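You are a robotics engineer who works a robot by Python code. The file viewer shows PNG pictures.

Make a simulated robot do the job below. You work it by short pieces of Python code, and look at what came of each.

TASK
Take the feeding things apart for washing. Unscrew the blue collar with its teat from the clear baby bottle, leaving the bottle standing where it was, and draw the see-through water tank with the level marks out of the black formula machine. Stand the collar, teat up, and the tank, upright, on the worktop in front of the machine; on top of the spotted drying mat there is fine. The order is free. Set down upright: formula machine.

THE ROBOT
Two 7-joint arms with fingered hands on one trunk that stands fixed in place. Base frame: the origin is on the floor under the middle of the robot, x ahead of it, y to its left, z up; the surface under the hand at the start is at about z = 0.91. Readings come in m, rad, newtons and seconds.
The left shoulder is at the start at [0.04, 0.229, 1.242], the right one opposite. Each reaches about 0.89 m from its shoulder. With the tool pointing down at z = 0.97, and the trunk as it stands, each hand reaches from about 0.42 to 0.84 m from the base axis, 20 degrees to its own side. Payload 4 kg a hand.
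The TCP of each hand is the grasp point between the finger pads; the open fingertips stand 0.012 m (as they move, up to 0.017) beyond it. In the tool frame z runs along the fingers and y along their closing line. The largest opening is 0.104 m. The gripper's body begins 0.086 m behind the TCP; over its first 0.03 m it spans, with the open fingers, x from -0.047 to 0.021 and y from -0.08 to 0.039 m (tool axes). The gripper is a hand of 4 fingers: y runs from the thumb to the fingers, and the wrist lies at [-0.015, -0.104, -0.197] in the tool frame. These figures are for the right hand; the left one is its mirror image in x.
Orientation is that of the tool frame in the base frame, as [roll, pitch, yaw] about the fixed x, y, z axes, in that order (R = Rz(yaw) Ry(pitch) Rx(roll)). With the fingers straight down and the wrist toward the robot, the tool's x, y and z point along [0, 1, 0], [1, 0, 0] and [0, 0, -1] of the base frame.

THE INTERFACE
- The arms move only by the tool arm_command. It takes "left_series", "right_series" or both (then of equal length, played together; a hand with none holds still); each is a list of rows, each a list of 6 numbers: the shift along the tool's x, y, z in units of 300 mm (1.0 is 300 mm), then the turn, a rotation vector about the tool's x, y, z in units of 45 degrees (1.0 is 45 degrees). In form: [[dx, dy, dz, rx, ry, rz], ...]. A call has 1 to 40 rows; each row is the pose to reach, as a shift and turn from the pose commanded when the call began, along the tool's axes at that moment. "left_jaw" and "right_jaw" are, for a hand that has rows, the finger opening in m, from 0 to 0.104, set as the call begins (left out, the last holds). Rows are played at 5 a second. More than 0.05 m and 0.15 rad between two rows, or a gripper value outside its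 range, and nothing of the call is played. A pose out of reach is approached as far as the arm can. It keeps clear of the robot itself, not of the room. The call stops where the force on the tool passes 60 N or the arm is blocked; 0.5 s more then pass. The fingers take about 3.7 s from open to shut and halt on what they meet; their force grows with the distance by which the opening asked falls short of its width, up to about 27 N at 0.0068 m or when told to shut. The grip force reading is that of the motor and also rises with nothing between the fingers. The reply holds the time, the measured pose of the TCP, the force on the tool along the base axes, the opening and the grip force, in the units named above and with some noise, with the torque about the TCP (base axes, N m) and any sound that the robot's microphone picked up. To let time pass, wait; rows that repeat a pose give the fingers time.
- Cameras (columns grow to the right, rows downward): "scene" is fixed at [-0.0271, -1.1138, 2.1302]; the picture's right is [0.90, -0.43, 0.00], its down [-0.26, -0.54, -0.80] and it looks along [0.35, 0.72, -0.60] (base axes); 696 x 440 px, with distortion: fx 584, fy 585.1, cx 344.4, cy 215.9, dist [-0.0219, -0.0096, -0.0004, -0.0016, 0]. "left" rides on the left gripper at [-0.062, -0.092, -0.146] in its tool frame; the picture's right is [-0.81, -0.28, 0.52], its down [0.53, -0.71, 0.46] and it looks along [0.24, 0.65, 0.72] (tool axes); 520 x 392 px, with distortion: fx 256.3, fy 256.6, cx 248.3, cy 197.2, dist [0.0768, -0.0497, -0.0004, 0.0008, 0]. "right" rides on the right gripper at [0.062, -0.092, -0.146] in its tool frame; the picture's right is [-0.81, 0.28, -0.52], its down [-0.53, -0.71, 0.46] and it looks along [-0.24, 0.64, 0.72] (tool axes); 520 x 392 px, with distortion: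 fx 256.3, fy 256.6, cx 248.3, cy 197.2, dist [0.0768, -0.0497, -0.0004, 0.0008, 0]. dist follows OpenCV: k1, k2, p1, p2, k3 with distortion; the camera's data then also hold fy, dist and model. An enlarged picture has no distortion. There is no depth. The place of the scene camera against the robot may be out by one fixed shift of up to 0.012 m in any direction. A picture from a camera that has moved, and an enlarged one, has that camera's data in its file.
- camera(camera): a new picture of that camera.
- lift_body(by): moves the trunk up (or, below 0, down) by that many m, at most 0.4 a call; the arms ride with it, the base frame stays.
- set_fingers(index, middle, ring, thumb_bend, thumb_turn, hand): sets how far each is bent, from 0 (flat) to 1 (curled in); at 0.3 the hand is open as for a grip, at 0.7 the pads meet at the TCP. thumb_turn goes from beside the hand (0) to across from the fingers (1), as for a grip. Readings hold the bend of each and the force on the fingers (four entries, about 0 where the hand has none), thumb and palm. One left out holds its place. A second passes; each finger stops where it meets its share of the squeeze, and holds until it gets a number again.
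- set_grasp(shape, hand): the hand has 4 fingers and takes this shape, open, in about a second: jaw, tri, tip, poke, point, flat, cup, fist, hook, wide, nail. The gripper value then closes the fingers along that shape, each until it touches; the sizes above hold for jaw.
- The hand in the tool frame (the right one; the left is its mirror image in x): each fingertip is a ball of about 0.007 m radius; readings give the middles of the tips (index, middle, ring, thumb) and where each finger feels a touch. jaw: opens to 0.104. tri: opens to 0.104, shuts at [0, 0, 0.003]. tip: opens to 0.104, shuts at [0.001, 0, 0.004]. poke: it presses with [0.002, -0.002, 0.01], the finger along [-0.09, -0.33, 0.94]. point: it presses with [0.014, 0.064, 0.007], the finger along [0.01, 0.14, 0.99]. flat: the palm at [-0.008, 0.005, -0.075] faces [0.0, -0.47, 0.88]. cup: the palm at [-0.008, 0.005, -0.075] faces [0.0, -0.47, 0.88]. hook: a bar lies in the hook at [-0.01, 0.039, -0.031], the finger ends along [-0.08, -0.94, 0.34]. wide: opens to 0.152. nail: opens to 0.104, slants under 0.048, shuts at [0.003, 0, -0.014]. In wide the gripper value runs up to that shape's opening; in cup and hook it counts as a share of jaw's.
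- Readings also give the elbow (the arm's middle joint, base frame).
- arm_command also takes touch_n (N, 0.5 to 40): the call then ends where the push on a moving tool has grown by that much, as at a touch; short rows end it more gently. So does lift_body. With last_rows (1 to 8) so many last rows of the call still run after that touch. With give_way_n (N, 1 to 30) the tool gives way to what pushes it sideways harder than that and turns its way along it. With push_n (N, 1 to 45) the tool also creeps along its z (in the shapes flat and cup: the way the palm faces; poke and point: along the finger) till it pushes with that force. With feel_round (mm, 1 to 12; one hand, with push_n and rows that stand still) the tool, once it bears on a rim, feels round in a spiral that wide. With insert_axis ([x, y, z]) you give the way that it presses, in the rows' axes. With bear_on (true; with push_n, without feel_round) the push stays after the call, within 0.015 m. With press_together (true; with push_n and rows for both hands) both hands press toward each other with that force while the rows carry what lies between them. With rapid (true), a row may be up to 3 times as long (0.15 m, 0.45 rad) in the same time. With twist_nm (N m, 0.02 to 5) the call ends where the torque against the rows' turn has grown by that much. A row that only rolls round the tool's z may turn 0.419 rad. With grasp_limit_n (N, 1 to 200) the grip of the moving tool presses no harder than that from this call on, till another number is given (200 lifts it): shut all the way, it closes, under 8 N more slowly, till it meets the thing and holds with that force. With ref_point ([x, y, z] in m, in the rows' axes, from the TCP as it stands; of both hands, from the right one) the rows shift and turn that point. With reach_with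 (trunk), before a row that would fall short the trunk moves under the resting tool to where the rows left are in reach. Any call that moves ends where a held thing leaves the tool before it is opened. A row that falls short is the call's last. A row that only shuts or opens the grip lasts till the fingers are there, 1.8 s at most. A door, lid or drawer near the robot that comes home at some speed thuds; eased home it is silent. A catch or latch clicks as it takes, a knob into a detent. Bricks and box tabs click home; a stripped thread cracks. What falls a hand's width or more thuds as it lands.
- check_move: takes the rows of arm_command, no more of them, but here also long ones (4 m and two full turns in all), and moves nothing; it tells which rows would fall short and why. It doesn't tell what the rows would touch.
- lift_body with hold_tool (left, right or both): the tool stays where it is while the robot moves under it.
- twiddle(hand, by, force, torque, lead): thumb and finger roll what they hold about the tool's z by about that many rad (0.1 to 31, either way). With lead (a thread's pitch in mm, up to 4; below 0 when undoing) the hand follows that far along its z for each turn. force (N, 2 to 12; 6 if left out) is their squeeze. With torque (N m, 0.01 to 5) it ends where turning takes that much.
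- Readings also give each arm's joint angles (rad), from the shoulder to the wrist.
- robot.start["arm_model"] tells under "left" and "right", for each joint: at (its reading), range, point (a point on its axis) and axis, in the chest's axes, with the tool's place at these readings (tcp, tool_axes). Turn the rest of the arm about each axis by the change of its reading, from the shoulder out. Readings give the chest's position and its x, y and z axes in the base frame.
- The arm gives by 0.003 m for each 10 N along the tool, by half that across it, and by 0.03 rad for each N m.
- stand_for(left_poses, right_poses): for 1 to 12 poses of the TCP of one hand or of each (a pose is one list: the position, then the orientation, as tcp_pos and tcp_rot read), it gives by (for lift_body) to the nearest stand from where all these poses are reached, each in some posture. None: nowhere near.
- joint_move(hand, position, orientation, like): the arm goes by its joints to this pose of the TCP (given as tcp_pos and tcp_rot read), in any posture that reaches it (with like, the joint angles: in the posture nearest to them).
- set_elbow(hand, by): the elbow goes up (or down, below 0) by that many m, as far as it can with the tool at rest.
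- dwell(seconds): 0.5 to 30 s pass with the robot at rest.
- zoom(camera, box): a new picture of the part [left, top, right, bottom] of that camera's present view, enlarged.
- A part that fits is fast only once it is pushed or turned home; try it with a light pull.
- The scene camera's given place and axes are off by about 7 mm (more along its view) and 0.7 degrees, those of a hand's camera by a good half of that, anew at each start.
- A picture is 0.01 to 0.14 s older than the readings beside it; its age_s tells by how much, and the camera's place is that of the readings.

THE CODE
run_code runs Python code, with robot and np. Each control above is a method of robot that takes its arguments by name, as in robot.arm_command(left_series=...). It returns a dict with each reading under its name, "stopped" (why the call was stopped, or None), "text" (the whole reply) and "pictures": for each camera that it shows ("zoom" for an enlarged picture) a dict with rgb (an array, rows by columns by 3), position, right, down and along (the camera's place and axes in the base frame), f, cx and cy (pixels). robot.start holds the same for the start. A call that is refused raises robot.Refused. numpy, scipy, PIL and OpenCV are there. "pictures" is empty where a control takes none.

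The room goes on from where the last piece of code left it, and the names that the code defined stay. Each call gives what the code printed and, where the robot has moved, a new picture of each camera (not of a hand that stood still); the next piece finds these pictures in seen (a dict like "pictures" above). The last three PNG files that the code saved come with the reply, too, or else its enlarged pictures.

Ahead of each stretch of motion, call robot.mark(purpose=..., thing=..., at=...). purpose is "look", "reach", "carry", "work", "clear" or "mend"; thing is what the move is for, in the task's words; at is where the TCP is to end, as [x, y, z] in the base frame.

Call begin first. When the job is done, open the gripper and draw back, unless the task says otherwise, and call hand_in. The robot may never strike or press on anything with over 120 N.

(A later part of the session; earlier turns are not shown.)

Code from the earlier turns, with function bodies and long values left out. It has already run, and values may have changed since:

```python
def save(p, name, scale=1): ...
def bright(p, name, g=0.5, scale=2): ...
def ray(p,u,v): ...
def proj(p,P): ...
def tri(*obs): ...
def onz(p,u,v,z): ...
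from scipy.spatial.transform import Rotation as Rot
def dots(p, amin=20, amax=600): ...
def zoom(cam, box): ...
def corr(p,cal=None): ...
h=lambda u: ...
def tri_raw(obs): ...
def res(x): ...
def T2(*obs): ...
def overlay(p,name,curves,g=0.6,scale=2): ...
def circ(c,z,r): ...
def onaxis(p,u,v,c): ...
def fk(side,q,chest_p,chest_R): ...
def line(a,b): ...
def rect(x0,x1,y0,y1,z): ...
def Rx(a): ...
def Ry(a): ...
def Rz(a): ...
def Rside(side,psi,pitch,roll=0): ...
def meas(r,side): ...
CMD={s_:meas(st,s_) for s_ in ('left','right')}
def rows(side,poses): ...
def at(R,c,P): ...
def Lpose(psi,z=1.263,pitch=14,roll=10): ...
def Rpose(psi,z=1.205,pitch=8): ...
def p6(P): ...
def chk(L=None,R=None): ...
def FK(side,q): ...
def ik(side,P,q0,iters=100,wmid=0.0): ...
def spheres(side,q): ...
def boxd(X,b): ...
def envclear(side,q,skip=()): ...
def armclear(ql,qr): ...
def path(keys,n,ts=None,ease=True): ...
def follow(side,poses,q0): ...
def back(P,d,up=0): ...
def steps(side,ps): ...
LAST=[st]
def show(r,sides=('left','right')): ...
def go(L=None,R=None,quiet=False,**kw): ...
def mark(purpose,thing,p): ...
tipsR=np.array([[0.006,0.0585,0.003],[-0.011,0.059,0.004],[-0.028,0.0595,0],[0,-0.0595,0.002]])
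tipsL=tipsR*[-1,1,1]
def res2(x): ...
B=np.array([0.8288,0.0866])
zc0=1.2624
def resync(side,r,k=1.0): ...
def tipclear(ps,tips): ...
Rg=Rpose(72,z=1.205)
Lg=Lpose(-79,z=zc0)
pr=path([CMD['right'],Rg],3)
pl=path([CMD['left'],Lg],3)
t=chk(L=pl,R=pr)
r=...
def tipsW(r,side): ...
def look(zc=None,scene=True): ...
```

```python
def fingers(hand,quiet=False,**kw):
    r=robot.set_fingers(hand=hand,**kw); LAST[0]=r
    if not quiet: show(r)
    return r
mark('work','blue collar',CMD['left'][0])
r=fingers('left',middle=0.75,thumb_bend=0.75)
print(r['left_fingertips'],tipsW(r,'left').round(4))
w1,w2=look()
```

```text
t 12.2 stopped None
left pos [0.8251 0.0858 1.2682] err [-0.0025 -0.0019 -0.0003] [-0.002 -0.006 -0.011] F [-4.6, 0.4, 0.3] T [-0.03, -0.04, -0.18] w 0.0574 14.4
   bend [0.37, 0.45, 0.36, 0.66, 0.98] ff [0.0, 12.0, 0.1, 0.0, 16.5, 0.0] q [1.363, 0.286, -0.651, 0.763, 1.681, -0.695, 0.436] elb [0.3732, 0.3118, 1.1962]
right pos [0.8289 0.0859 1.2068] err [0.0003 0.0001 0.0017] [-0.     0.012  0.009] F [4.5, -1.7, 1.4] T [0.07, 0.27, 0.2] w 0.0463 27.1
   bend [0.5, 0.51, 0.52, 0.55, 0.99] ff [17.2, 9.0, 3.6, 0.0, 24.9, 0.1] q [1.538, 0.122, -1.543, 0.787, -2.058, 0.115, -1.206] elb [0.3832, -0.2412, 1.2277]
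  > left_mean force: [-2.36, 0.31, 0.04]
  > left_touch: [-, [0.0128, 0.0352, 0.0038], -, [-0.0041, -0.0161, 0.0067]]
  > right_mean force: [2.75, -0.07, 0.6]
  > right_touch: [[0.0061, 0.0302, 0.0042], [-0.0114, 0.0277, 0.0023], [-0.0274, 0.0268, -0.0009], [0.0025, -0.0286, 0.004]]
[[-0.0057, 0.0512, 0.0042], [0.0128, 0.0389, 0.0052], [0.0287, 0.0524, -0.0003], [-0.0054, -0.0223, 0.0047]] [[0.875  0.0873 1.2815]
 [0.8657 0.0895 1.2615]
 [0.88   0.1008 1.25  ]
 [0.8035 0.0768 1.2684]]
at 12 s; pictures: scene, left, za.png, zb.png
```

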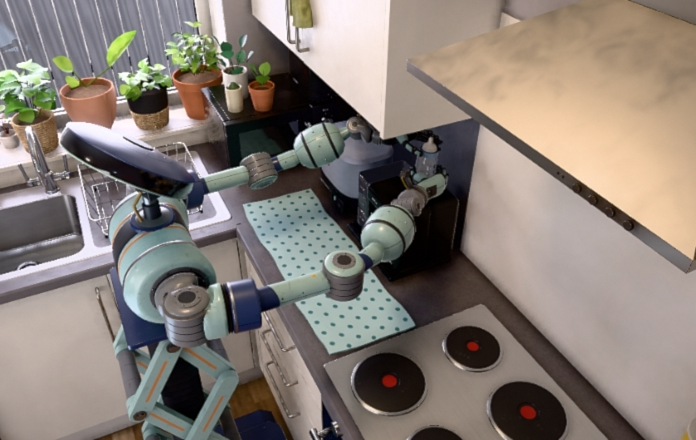

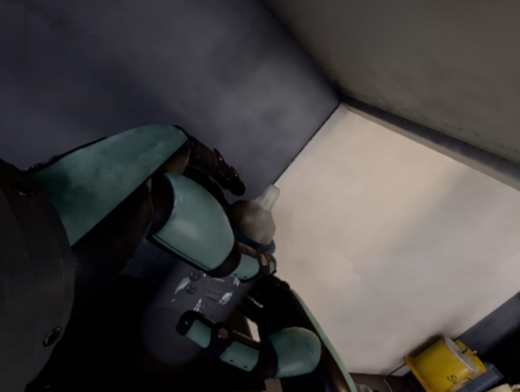

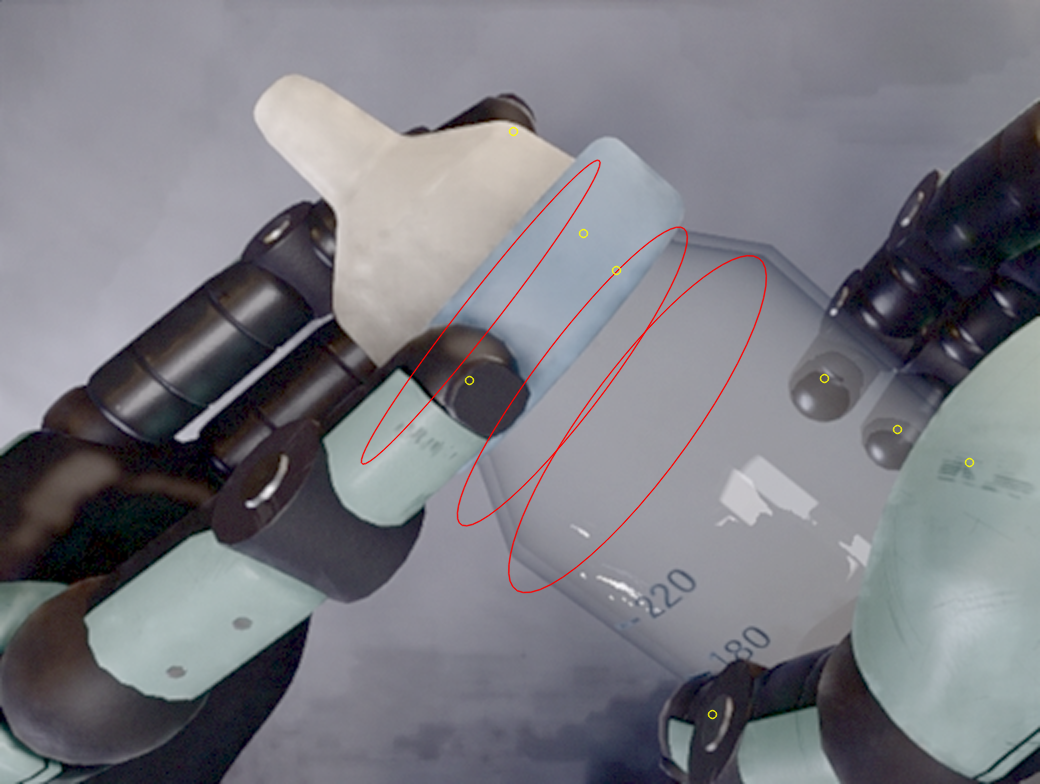

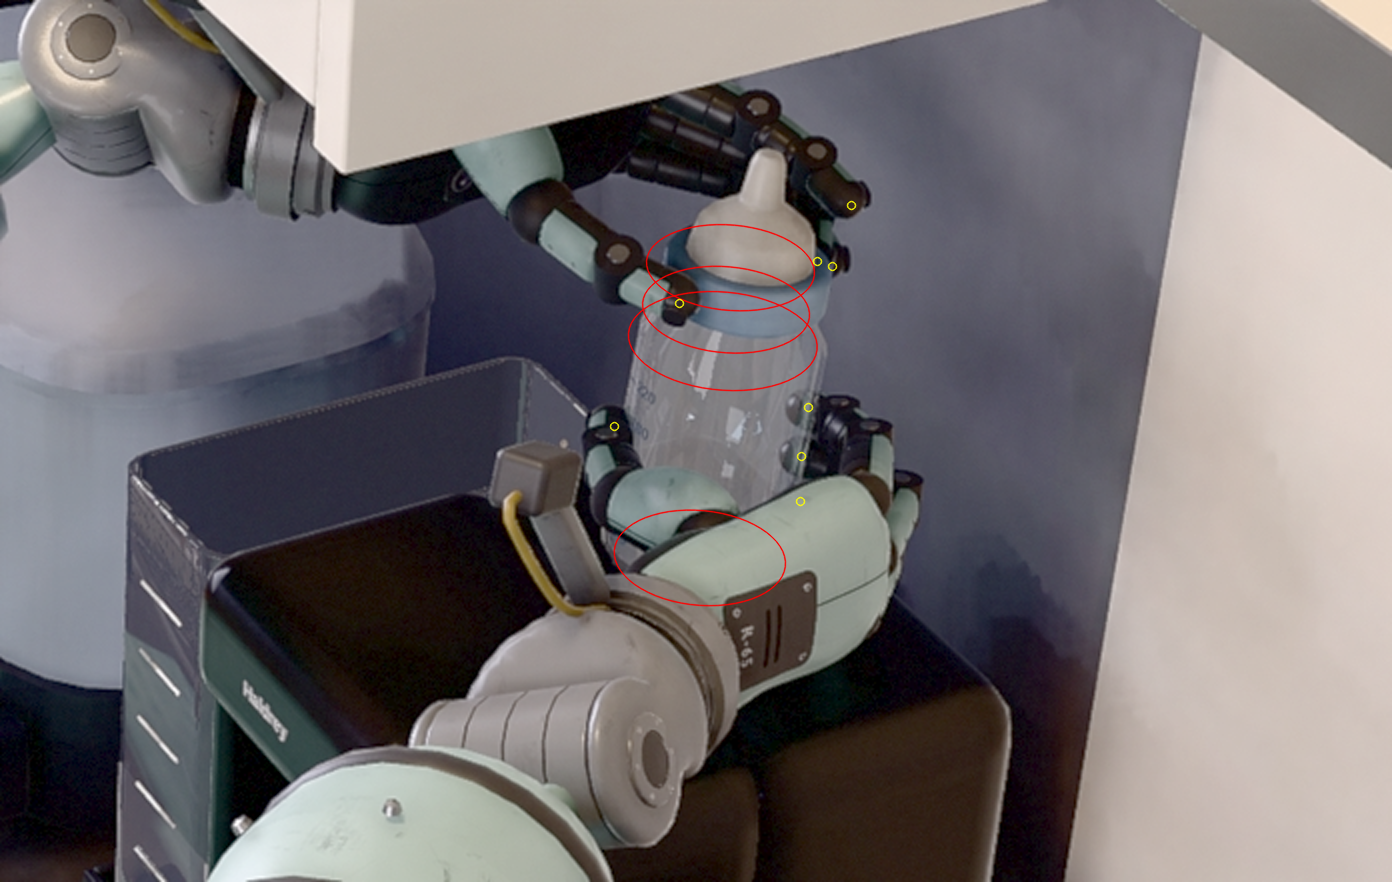

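```python
r=fingers('left',middle=0.75,thumb_bend=0.55)
print(r['left_fingertips'],tipsW(r,'left').round(4))
w1,w2=look()
```

```text
t 13.6 stopped None
left pos [0.8256 0.0886 1.2699] err [-0.002   0.0009  0.0014] [ 0.001 -0.004 -0.002] F [4.1, 1.7, 1.6] T [0.03, -0.14, 0.0] w 0.0731 4.4
   bend [0.37, 0.55, 0.36, 0.43, 0.97] ff [0.1, 6.4, 0.0, 0.0, 2.2, 0.0] q [1.367, 0.288, -0.654, 0.757, 1.674, -0.693, 0.447] elb [0.3748, 0.3077, 1.1967]
right pos [0.8279 0.0866 1.2065] err [-0.0007  0.0008  0.0014] [-0.001  0.001  0.007] F [-3.9, -1.4, 1.6] T [-0.01, 0.03, 0.01] w 0.0453 26.9
   bend [0.52, 0.51, 0.5, 0.58, 1.0] ff [13.9, 7.2, 3.4, 0.1, 29.1, 0.0] q [1.529, 0.119, -1.522, 0.784, -2.084, 0.115, -1.21] elb [0.3812, -0.2395, 1.2327]
  > left_mean force: [1.05, 0.7, 0.97]
  > left_touch: [-, [0.0084, 0.021, 0.0045], -, [-0.0041, -0.0315, 0.0028]]
  > right_mean force: [-1.71, -0.9, 0.97]
  > right_touch: [[0.0062, 0.0265, 0.0026], [-0.0093, 0.027, 0.0024], [-0.0275, 0.0273, -0.0001], [-0.0024, -0.0313, 0.003]]
[[-0.0057, 0.0512, 0.0042], [0.0083, 0.0262, 0.0052], [0.0269, 0.0515, 0.0005], [-0.0039, -0.038, 0.0039]] [[0.8755 0.0905 1.2832]
 [0.8532 0.0897 1.2652]
 [0.8793 0.1028 1.253 ]
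 [0.7888 0.0784 1.2661]]
at 14 s; pictures: scene, left, za.png, zb.png
```

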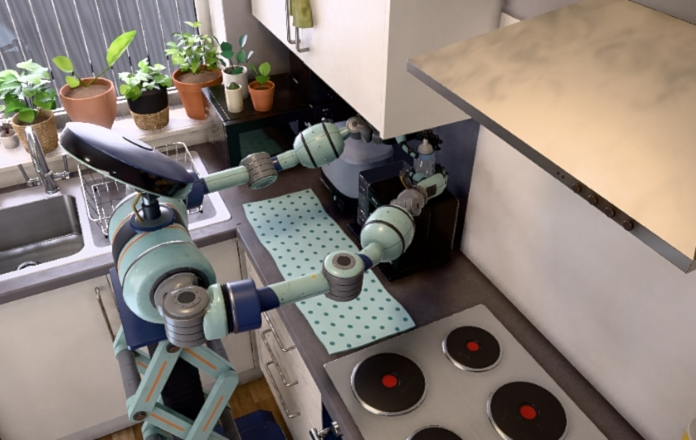

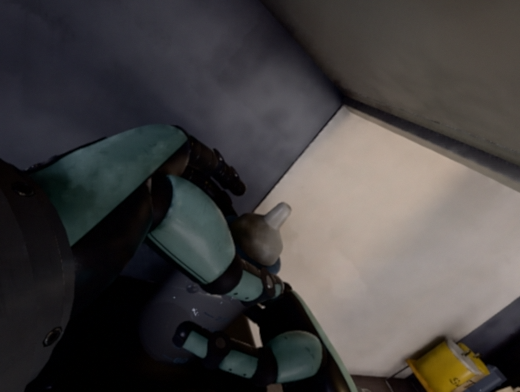

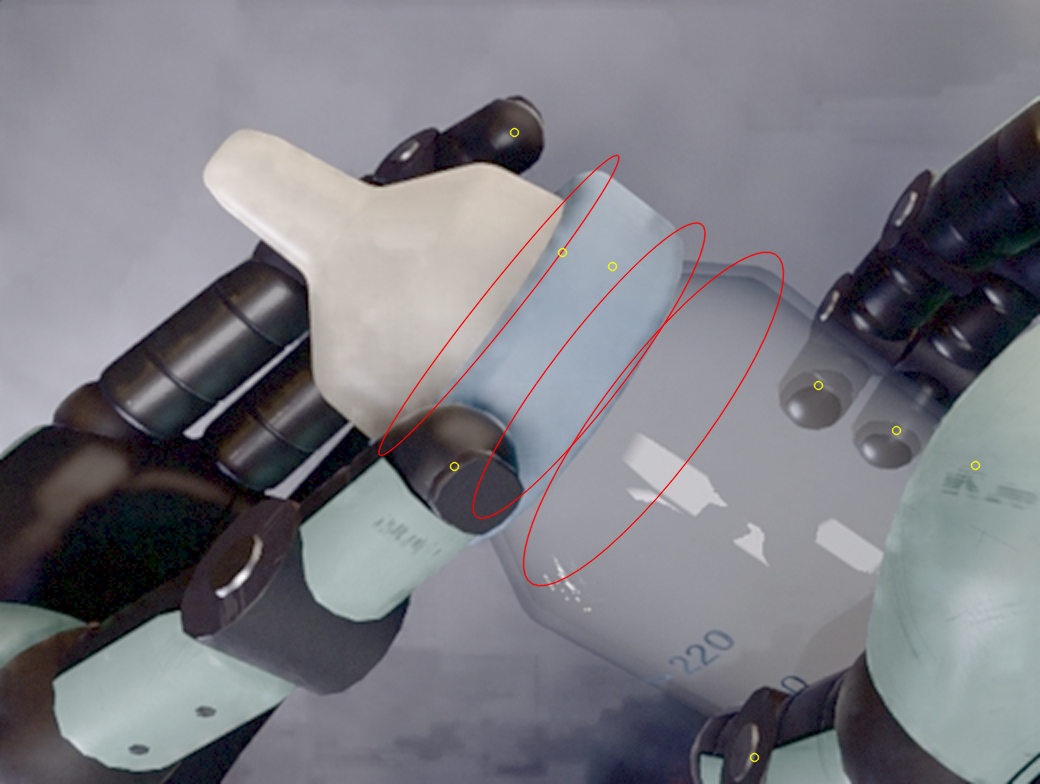

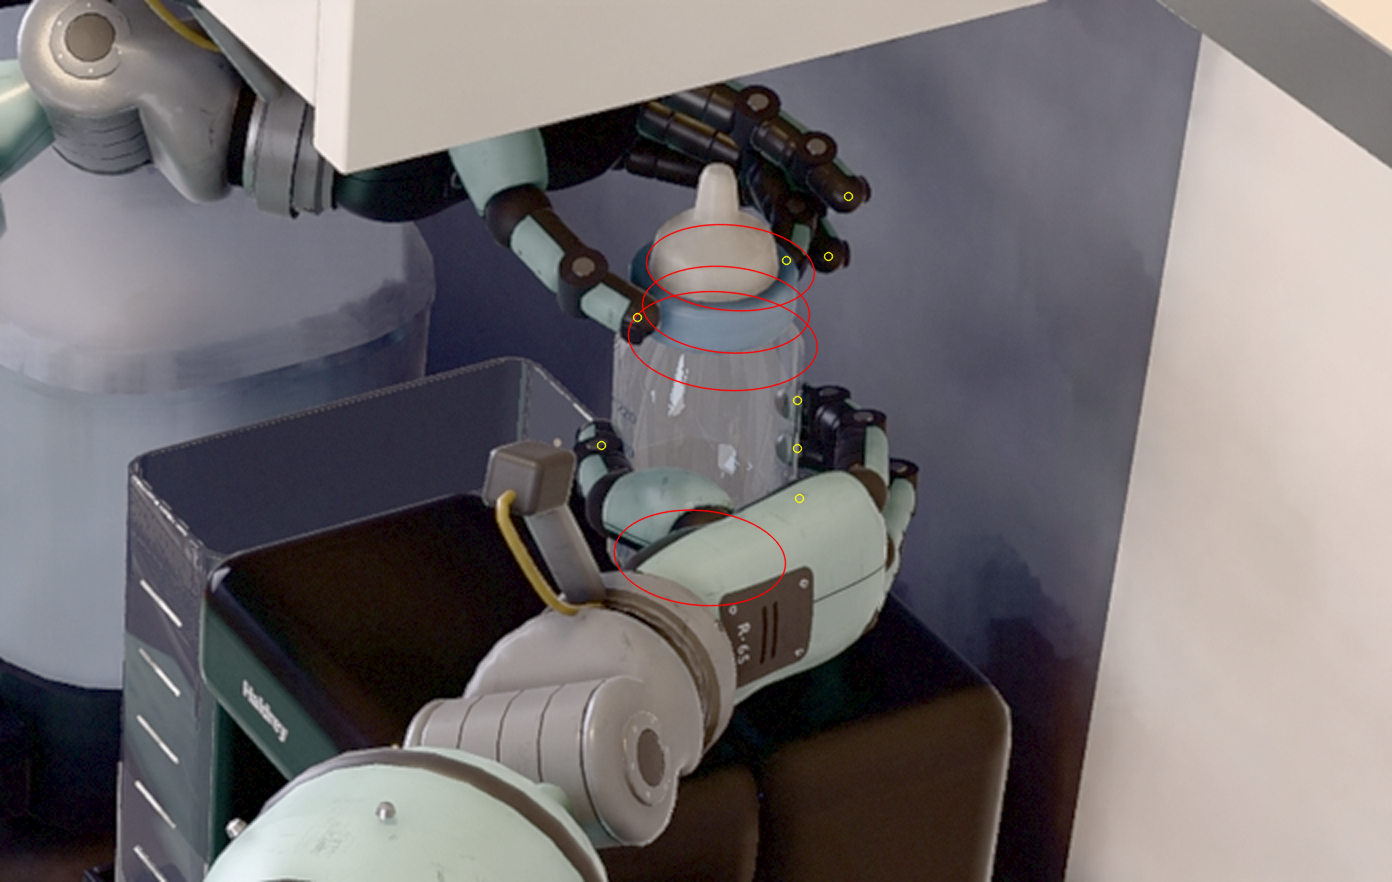

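```python
c=robot.camera(camera='scene'); print(c['text'][:300])
r=fingers('left',thumb_bend=0.645)
print(r['left_fingertips'],tipsW(r,'left').round(4))
w1,w2=look()
```

```text
taken
t 14.5 stopped None
left pos [0.8271 0.0892 1.2704] err [-0.0005  0.0015  0.0019] [ 0.002 -0.002 -0.001] F [4.9, 0.6, 1.2] T [0.02, -0.07, 0.04] w 0.0712 6.7
   bend [0.37, 0.53, 0.36, 0.45, 0.98] ff [0.0, 9.1, 0.0, 0.0, 4.9, 0.0] q [1.367, 0.288, -0.656, 0.759, 1.67, -0.691, 0.45] elb [0.3748, 0.3077, 1.1967]
right pos [0.8291 0.087  1.2059] err [0.0005 0.0012 0.0008] [-0.004 -0.001  0.006] F [-4.3, -1.5, 0.1] T [0.01, -0.11, -0.05] w 0.0451 26.9
   bend [0.52, 0.52, 0.51, 0.55, 1.0] ff [13.8, 7.1, 2.8, 0.0, 27.9, 0.0] q [1.527, 0.117, -1.518, 0.78, -2.089, 0.115, -1.21] elb [0.3842, -0.2383, 1.2315]
  > left_mean force: [4.53, 0.58, 1.39]
  > left_touch: [-, [0.0086, 0.0224, 0.0054], -, [-0.0043, -0.0303, 0.0044]]
  > right_mean force: [-5.07, -1.43, 1.41]
  > right_touch: [[0.0059, 0.0265, 0.0035], [-0.0108, 0.027, 0.0033], [-0.0271, 0.0273, 0.0], [-0.0008, -0.0323, 0.0028]]
[[-0.0057, 0.0512, 0.0042], [0.0093, 0.0266, 0.0055], [0.0269, 0.0515, 0.0005], [-0.0037, -0.0353, 0.0039]] [[0.8771 0.0911 1.2835]
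 [0.8552 0.0903 1.2647]
 [0.8808 0.1035 1.2534]
 [0.7929 0.0794 1.267 ]]
at 15 s; pictures: scene, za.png, zb.png
```

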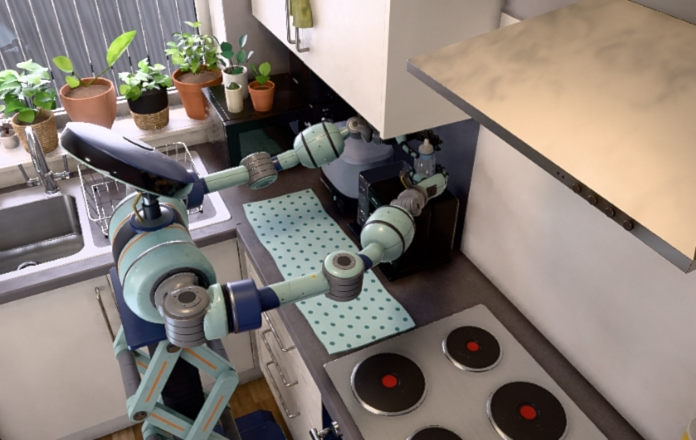

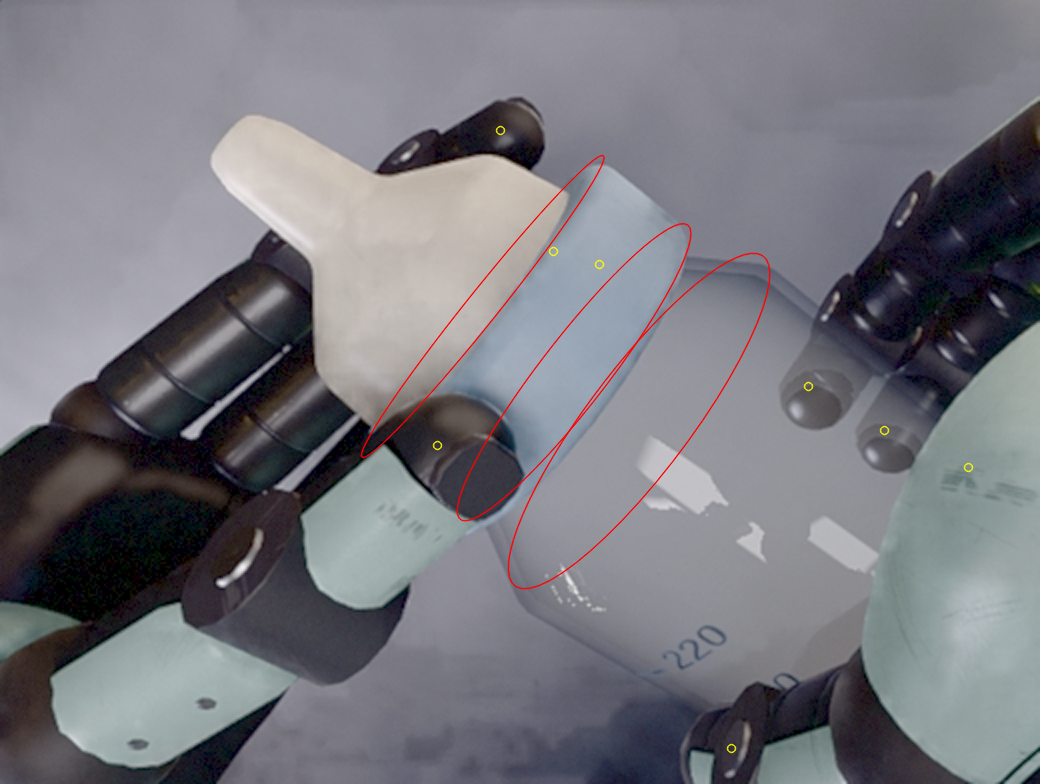

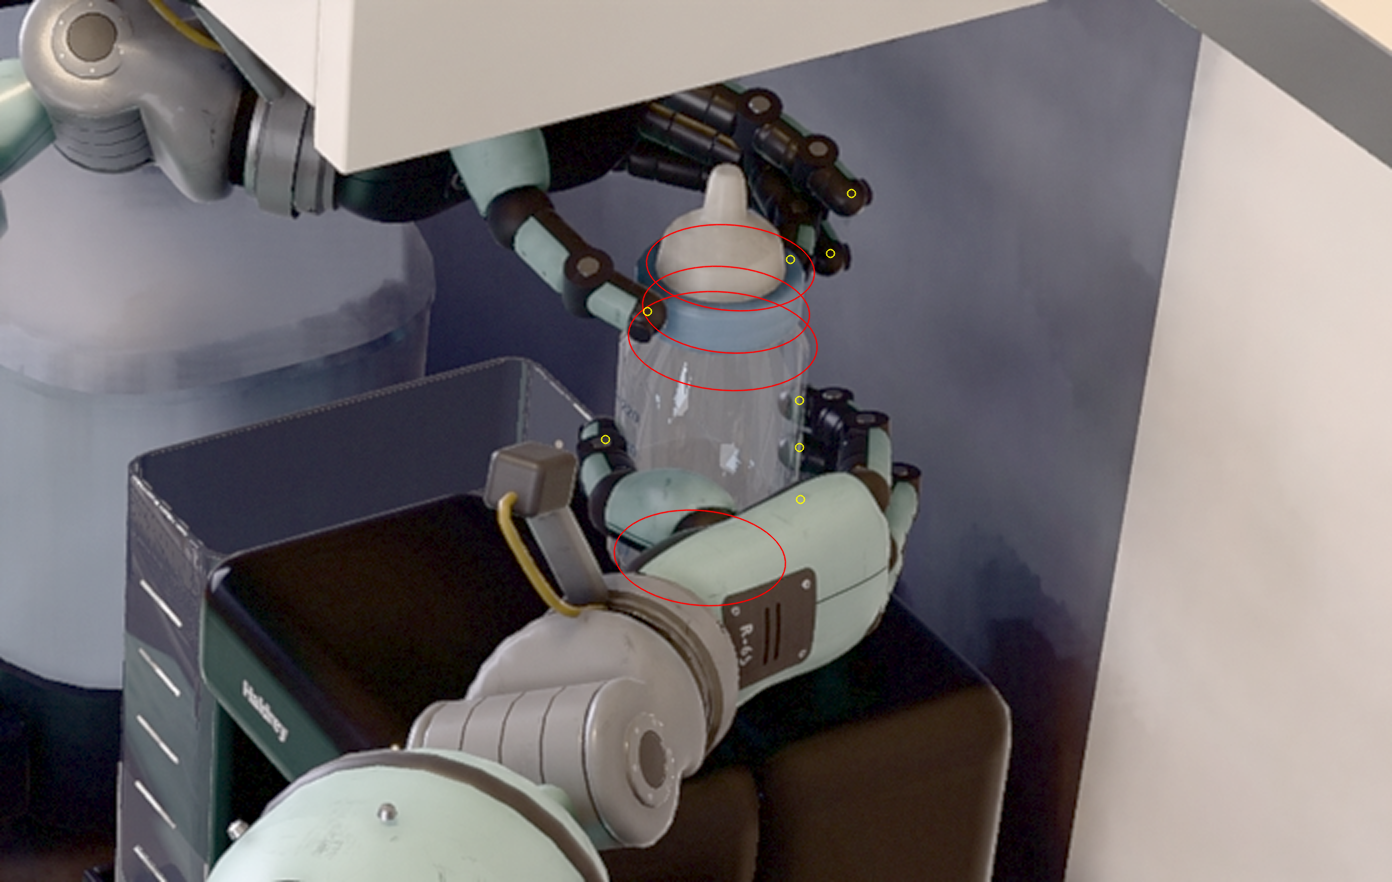

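```python
Lg=Lpose(-79,z=zc0-0.001)
mark('mend','blue collar',Lg[0])
r=go(L=[Lg],left_jaw=0.066)
print(tipsW(r,'left').round(4))
w1,w2=look()
```

```text
t 15.2 stopped None
left pos [0.8266 0.0883 1.2669] err [-0.001   0.0006 -0.0006] [ 0.003  0.    -0.003] F [2.0, 1.5, 1.0] T [0.0, -0.04, 0.02] w 0.0641 0.0
   bend [0.36, 0.51, 0.36, 0.44, 0.97] ff [0.0, 1.7, 0.0, 0.1, 0.1, 0.0] q [1.365, 0.286, -0.654, 0.756, 1.674, -0.695, 0.443] elb [0.3723, 0.3083, 1.1993]
right pos [0.8302 0.0868 1.2056] err [0.0016 0.001  0.0005] [-0.003  0.001  0.006] F [-0.7, -1.1, 0.4] T [-0.04, -0.1, 0.02] w 0.045 27.0
   bend [0.52, 0.51, 0.51, 0.55, 1.0] ff [14.9, 6.9, 2.9, 0.0, 26.0, 0.0] q [1.527, 0.117, -1.522, 0.778, -2.086, 0.115, -1.21] elb [0.3842, -0.2383, 1.2315]
  > left_touch: [-, [0.0082, 0.0258, 0.0052], -, -]
  > right_touch: [[0.0065, 0.0272, 0.0042], [-0.0114, 0.0267, 0.0027], [-0.0273, 0.0271, 0.0001], [-0.0003, -0.0309, 0.0029]]
  > left joints allow a turn about the tool's z of: [0.175, -0.698]
[[0.8769 0.0902 1.2805]
 [0.8593 0.089  1.2621]
 [0.8806 0.1037 1.2495]
 [0.7912 0.0784 1.2634]]
at 15 s; pictures: scene, left, za.png, zb.png
```

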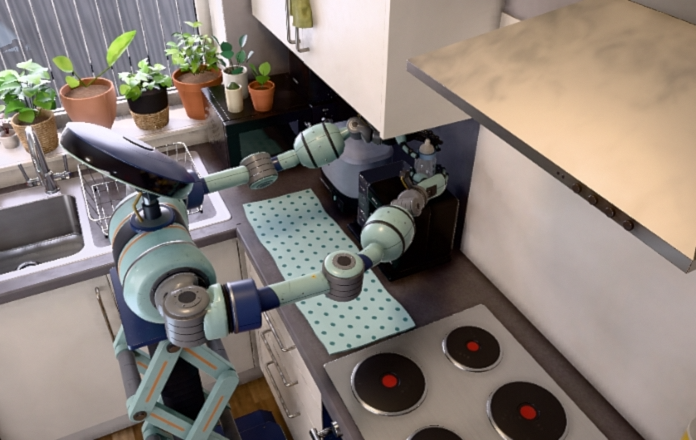

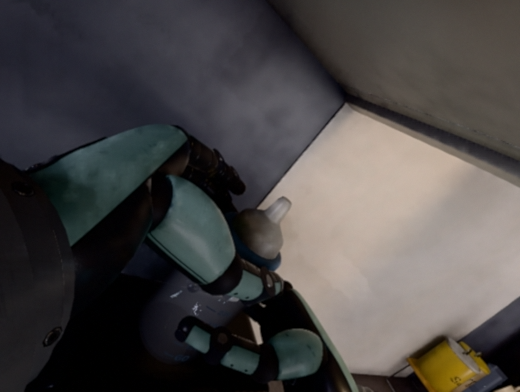

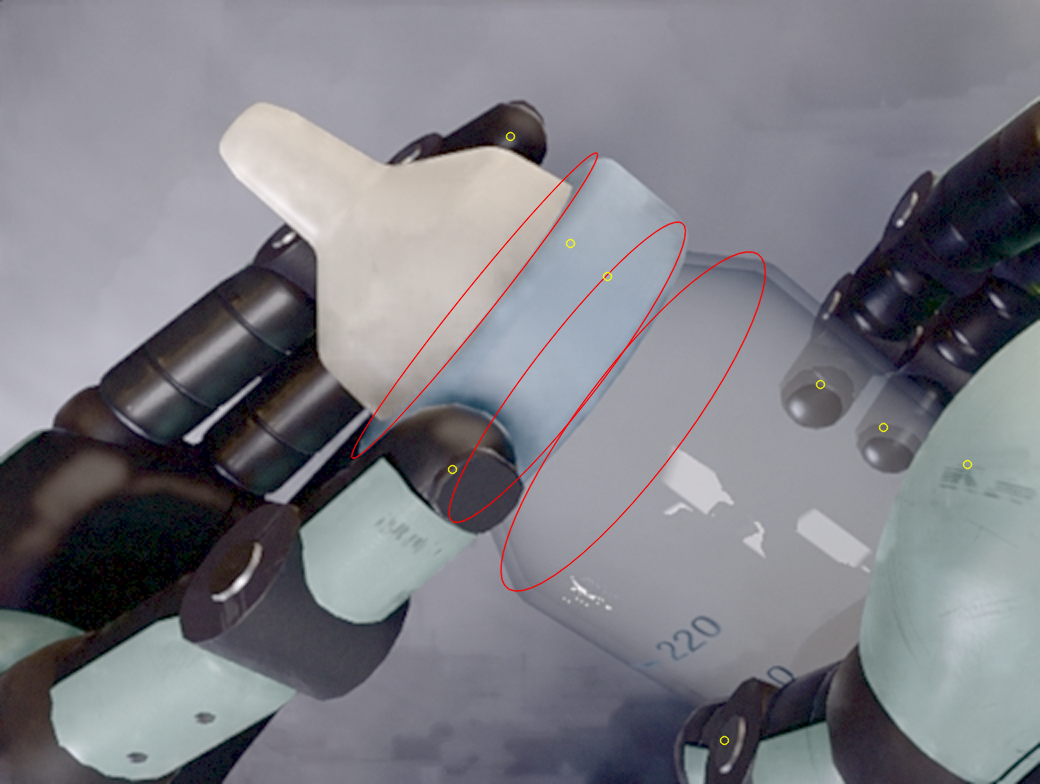

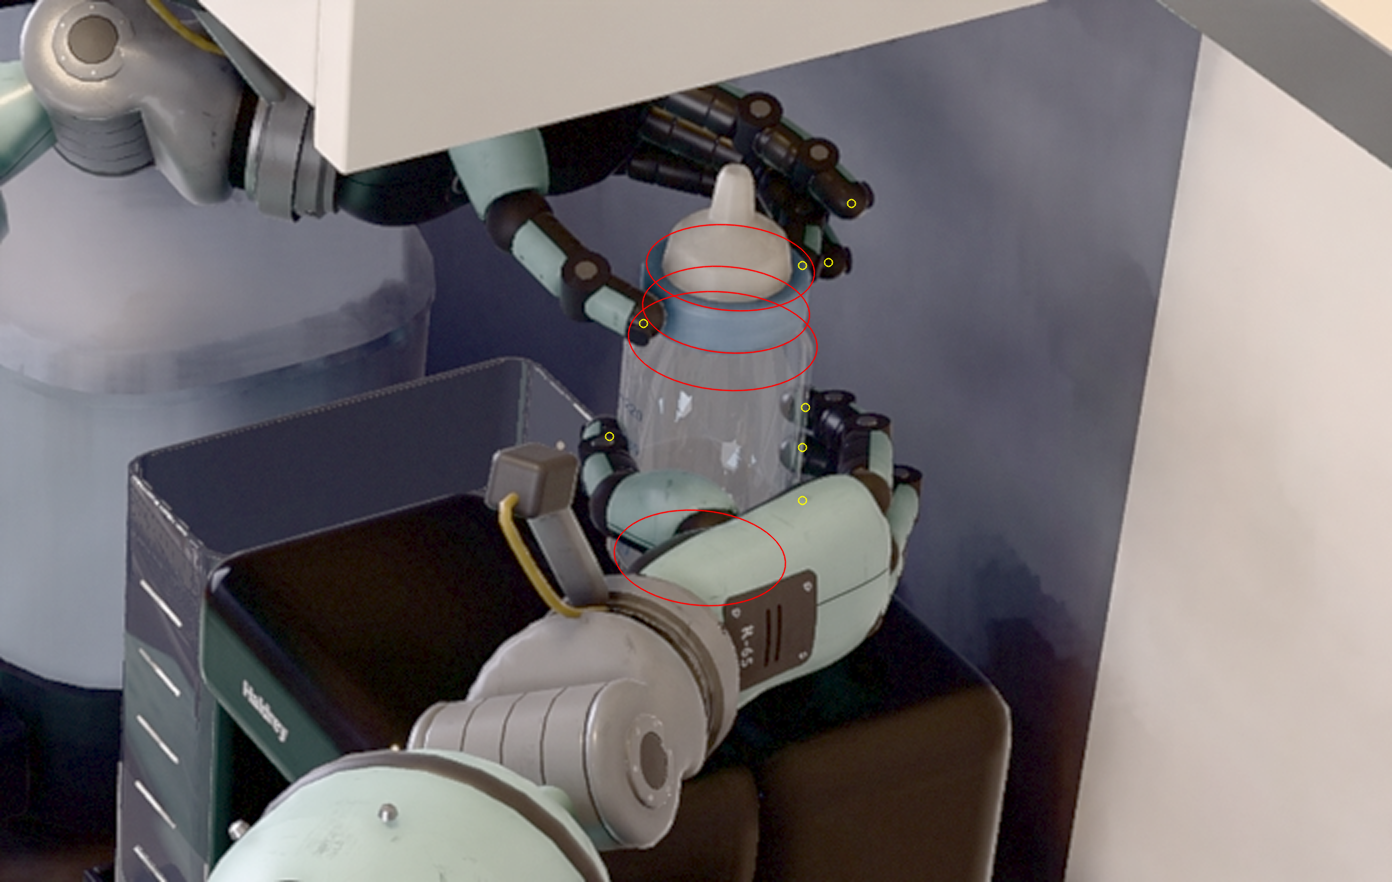

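```python
mark('work','blue collar',Lg[0])
r=go(L=[Lg],left_jaw=0.0)
print(r['left_fingertips'],tipsW(r,'left').round(4))
w1,w2=look()
```

```text
t 17.4 stopped None
left pos [0.8262 0.0886 1.2672] err [-0.0014  0.0009 -0.0003] [ 0.003 -0.003 -0.009] F [0.0, 0.3, 1.6] T [0.01, -0.13, -0.09] w 0.0404 27.5
   bend [0.55, 0.5, 0.54, 0.55, 1.0] ff [10.7, 11.8, 3.5, 0.0, 25.4, 0.0] q [1.365, 0.286, -0.653, 0.754, 1.677, -0.696, 0.436] elb [0.3723, 0.3083, 1.1993]
right pos [0.8297 0.0878 1.2042] err [ 0.0011  0.002  -0.0009] [-0.004  0.002  0.009] F [0.5, -0.8, 0.5] T [-0.01, -0.01, 0.12] w 0.045 27.3
   bend [0.51, 0.51, 0.52, 0.55, 0.99] ff [16.3, 7.7, 3.1, 0.0, 26.9, 0.0] q [1.531, 0.119, -1.531, 0.782, -2.077, 0.113, -1.21] elb [0.3825, -0.2392, 1.2301]
  > left_mean force: [1.2, -0.37, 1.1]
  > left_touch: [[-0.0031, 0.0275, 0.0077], [0.011, 0.0287, 0.0047], [0.0294, 0.0241, 0.0025], [-0.0002, -0.0235, 0.0042]]
  > right_mean force: [-1.0, 0.07, -1.29]
  > right_touch: [[0.0062, 0.0277, 0.0041], [-0.0122, 0.0269, 0.0034], [-0.0275, 0.0267, -0.0007], [0.0011, -0.0313, 0.0029]]
  > left joints allow a turn about the tool's z of: [0.175, -0.698]
[[-0.0063, 0.0273, 0.0038], [0.0129, 0.0333, 0.0044], [0.0285, 0.0288, -0.0003], [-0.001, -0.028, 0.0036]] [[0.8527 0.087  1.277 ]
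 [0.8611 0.0924 1.2595]
 [0.858  0.1005 1.245 ]
 [0.7994 0.081  1.2625]]
at 17 s; pictures: scene, left, za.png, zb.png
```

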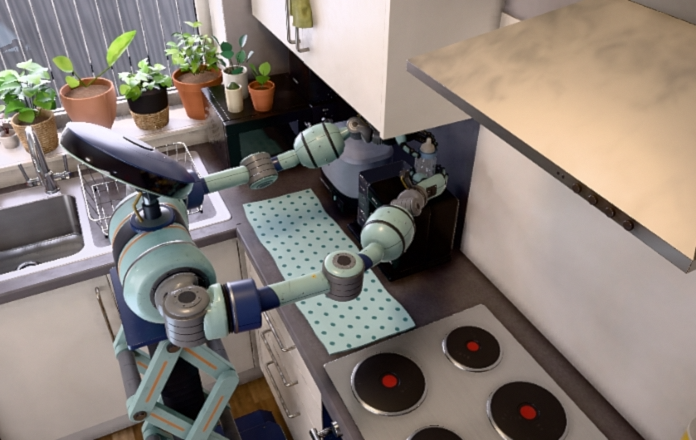

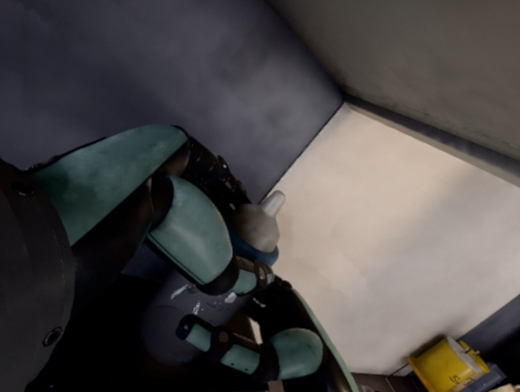

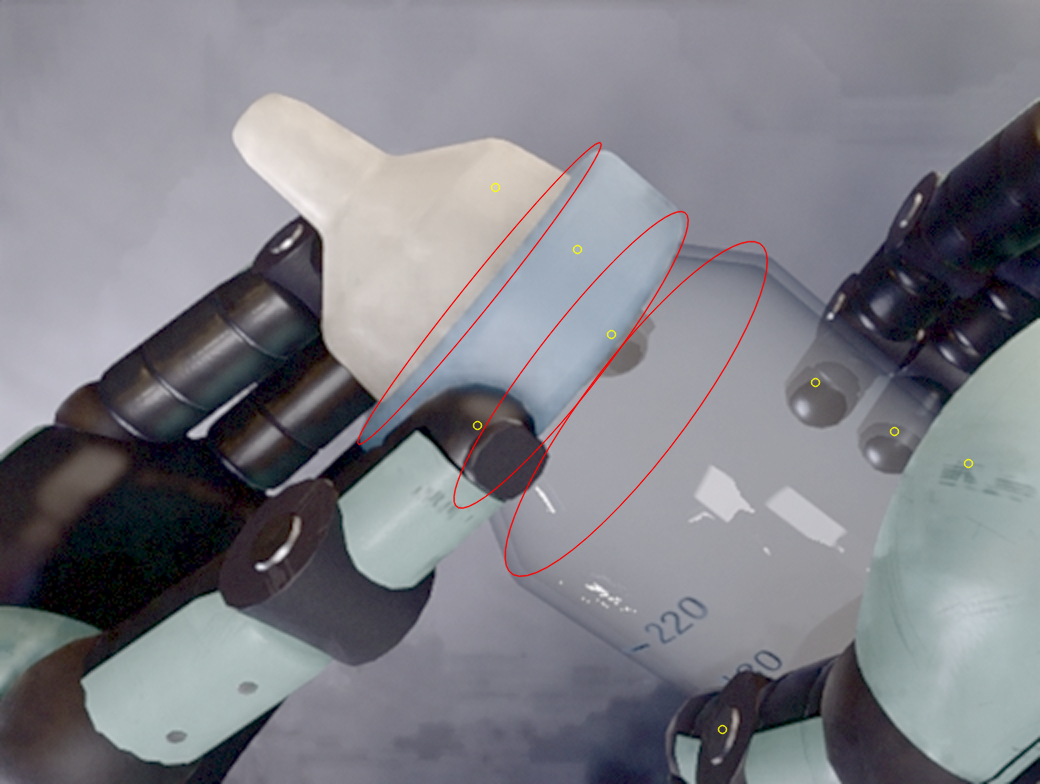

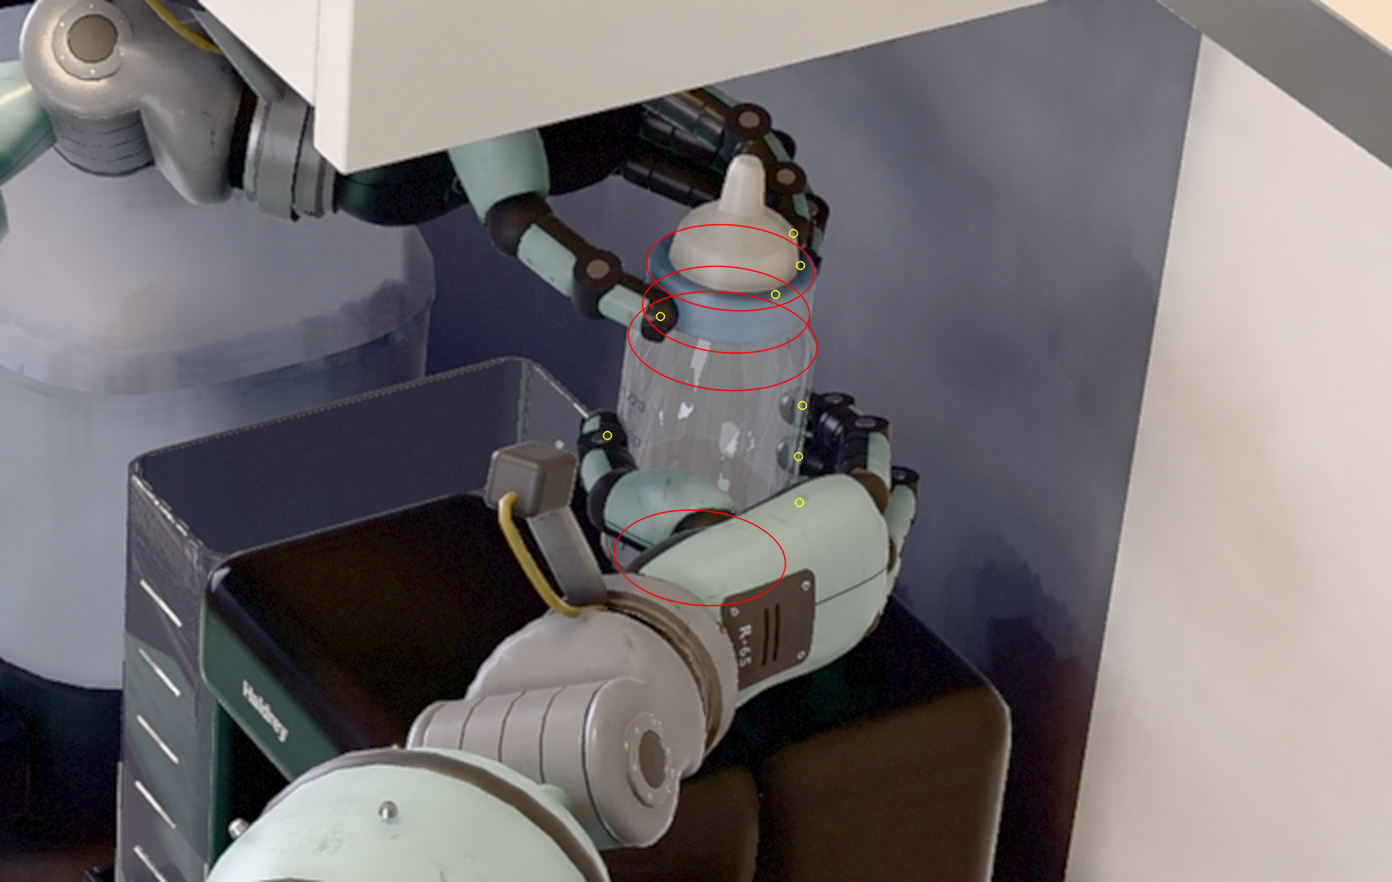

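```python
def arc(a,b,z0,z1,n,ease=True):
    u=np.arange(1,n+1)/n
    if ease: u=0.5*u+0.5*u*u*(3-2*u)
    return [Lpose(a+(b-a)*t,z=z0+(z1-z0)*t) for t in u]
zg_=zc0-0.001
ps=arc(-79,-57,zg_,zg_+0.0002,7)
mark('work','blue collar',ps[-1][0])
r=go(L=ps)
print(r['left_fingertips'],tipsW(r,'left').round(4))
w1,w2=look()
```

```text
t 19.3 stopped None
left pos [0.8241 0.0874 1.2697] err [-0.0031  0.0002  0.002 ] [ 0.003 -0.002 -0.016] F [-2.8, -0.4, 2.3] T [0.02, 0.03, -0.32] w 0.0401 27.0
   bend [0.55, 0.51, 0.54, 0.55, 1.0] ff [11.0, 11.7, 3.2, 0.0, 28.4, 0.0] q [1.307, 0.417, -0.888, 1.206, 0.649, -0.548, 1.691] elb [0.3605, 0.3488, 1.174]
right pos [0.8256 0.0881 1.2061] err [-0.003   0.0023  0.001 ] [-0.004  0.006  0.018] F [3.2, -0.5, 0.3] T [-0.02, 0.12, 0.33] w 0.0463 26.4
   bend [0.5, 0.5, 0.51, 0.55, 1.0] ff [16.4, 9.0, 3.6, 0.0, 26.6, 0.0] q [1.541, 0.127, -1.552, 0.798, -2.053, 0.106, -1.21] elb [0.3832, -0.2411, 1.2329]
  > left_touch: [[-0.002, 0.0261, 0.0077], [0.0113, 0.0272, 0.004], [0.0282, 0.0253, 0.0033], [0.0006, -0.0246, 0.0029]]
  > right_touch: [[0.0064, 0.029, 0.0043], [-0.0105, 0.0277, 0.0037], [-0.0272, 0.028, -0.0005], [0.0001, -0.0301, 0.0031]]
  > left joints allow a turn about the tool's z of: [1.222, -1.222]
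[[-0.0063, 0.0273, 0.0038], [0.0119, 0.0313, 0.0039], [0.0267, 0.0292, 0.0013], [-0.0002, -0.0292, 0.0034]] [[0.8493 0.0957 1.2795]
 [0.8532 0.103  1.2628]
 [0.8504 0.1085 1.2489]
 [0.8008 0.0703 1.264 ]]
at 19 s; pictures: scene, right, left, za.png, zb.png
```

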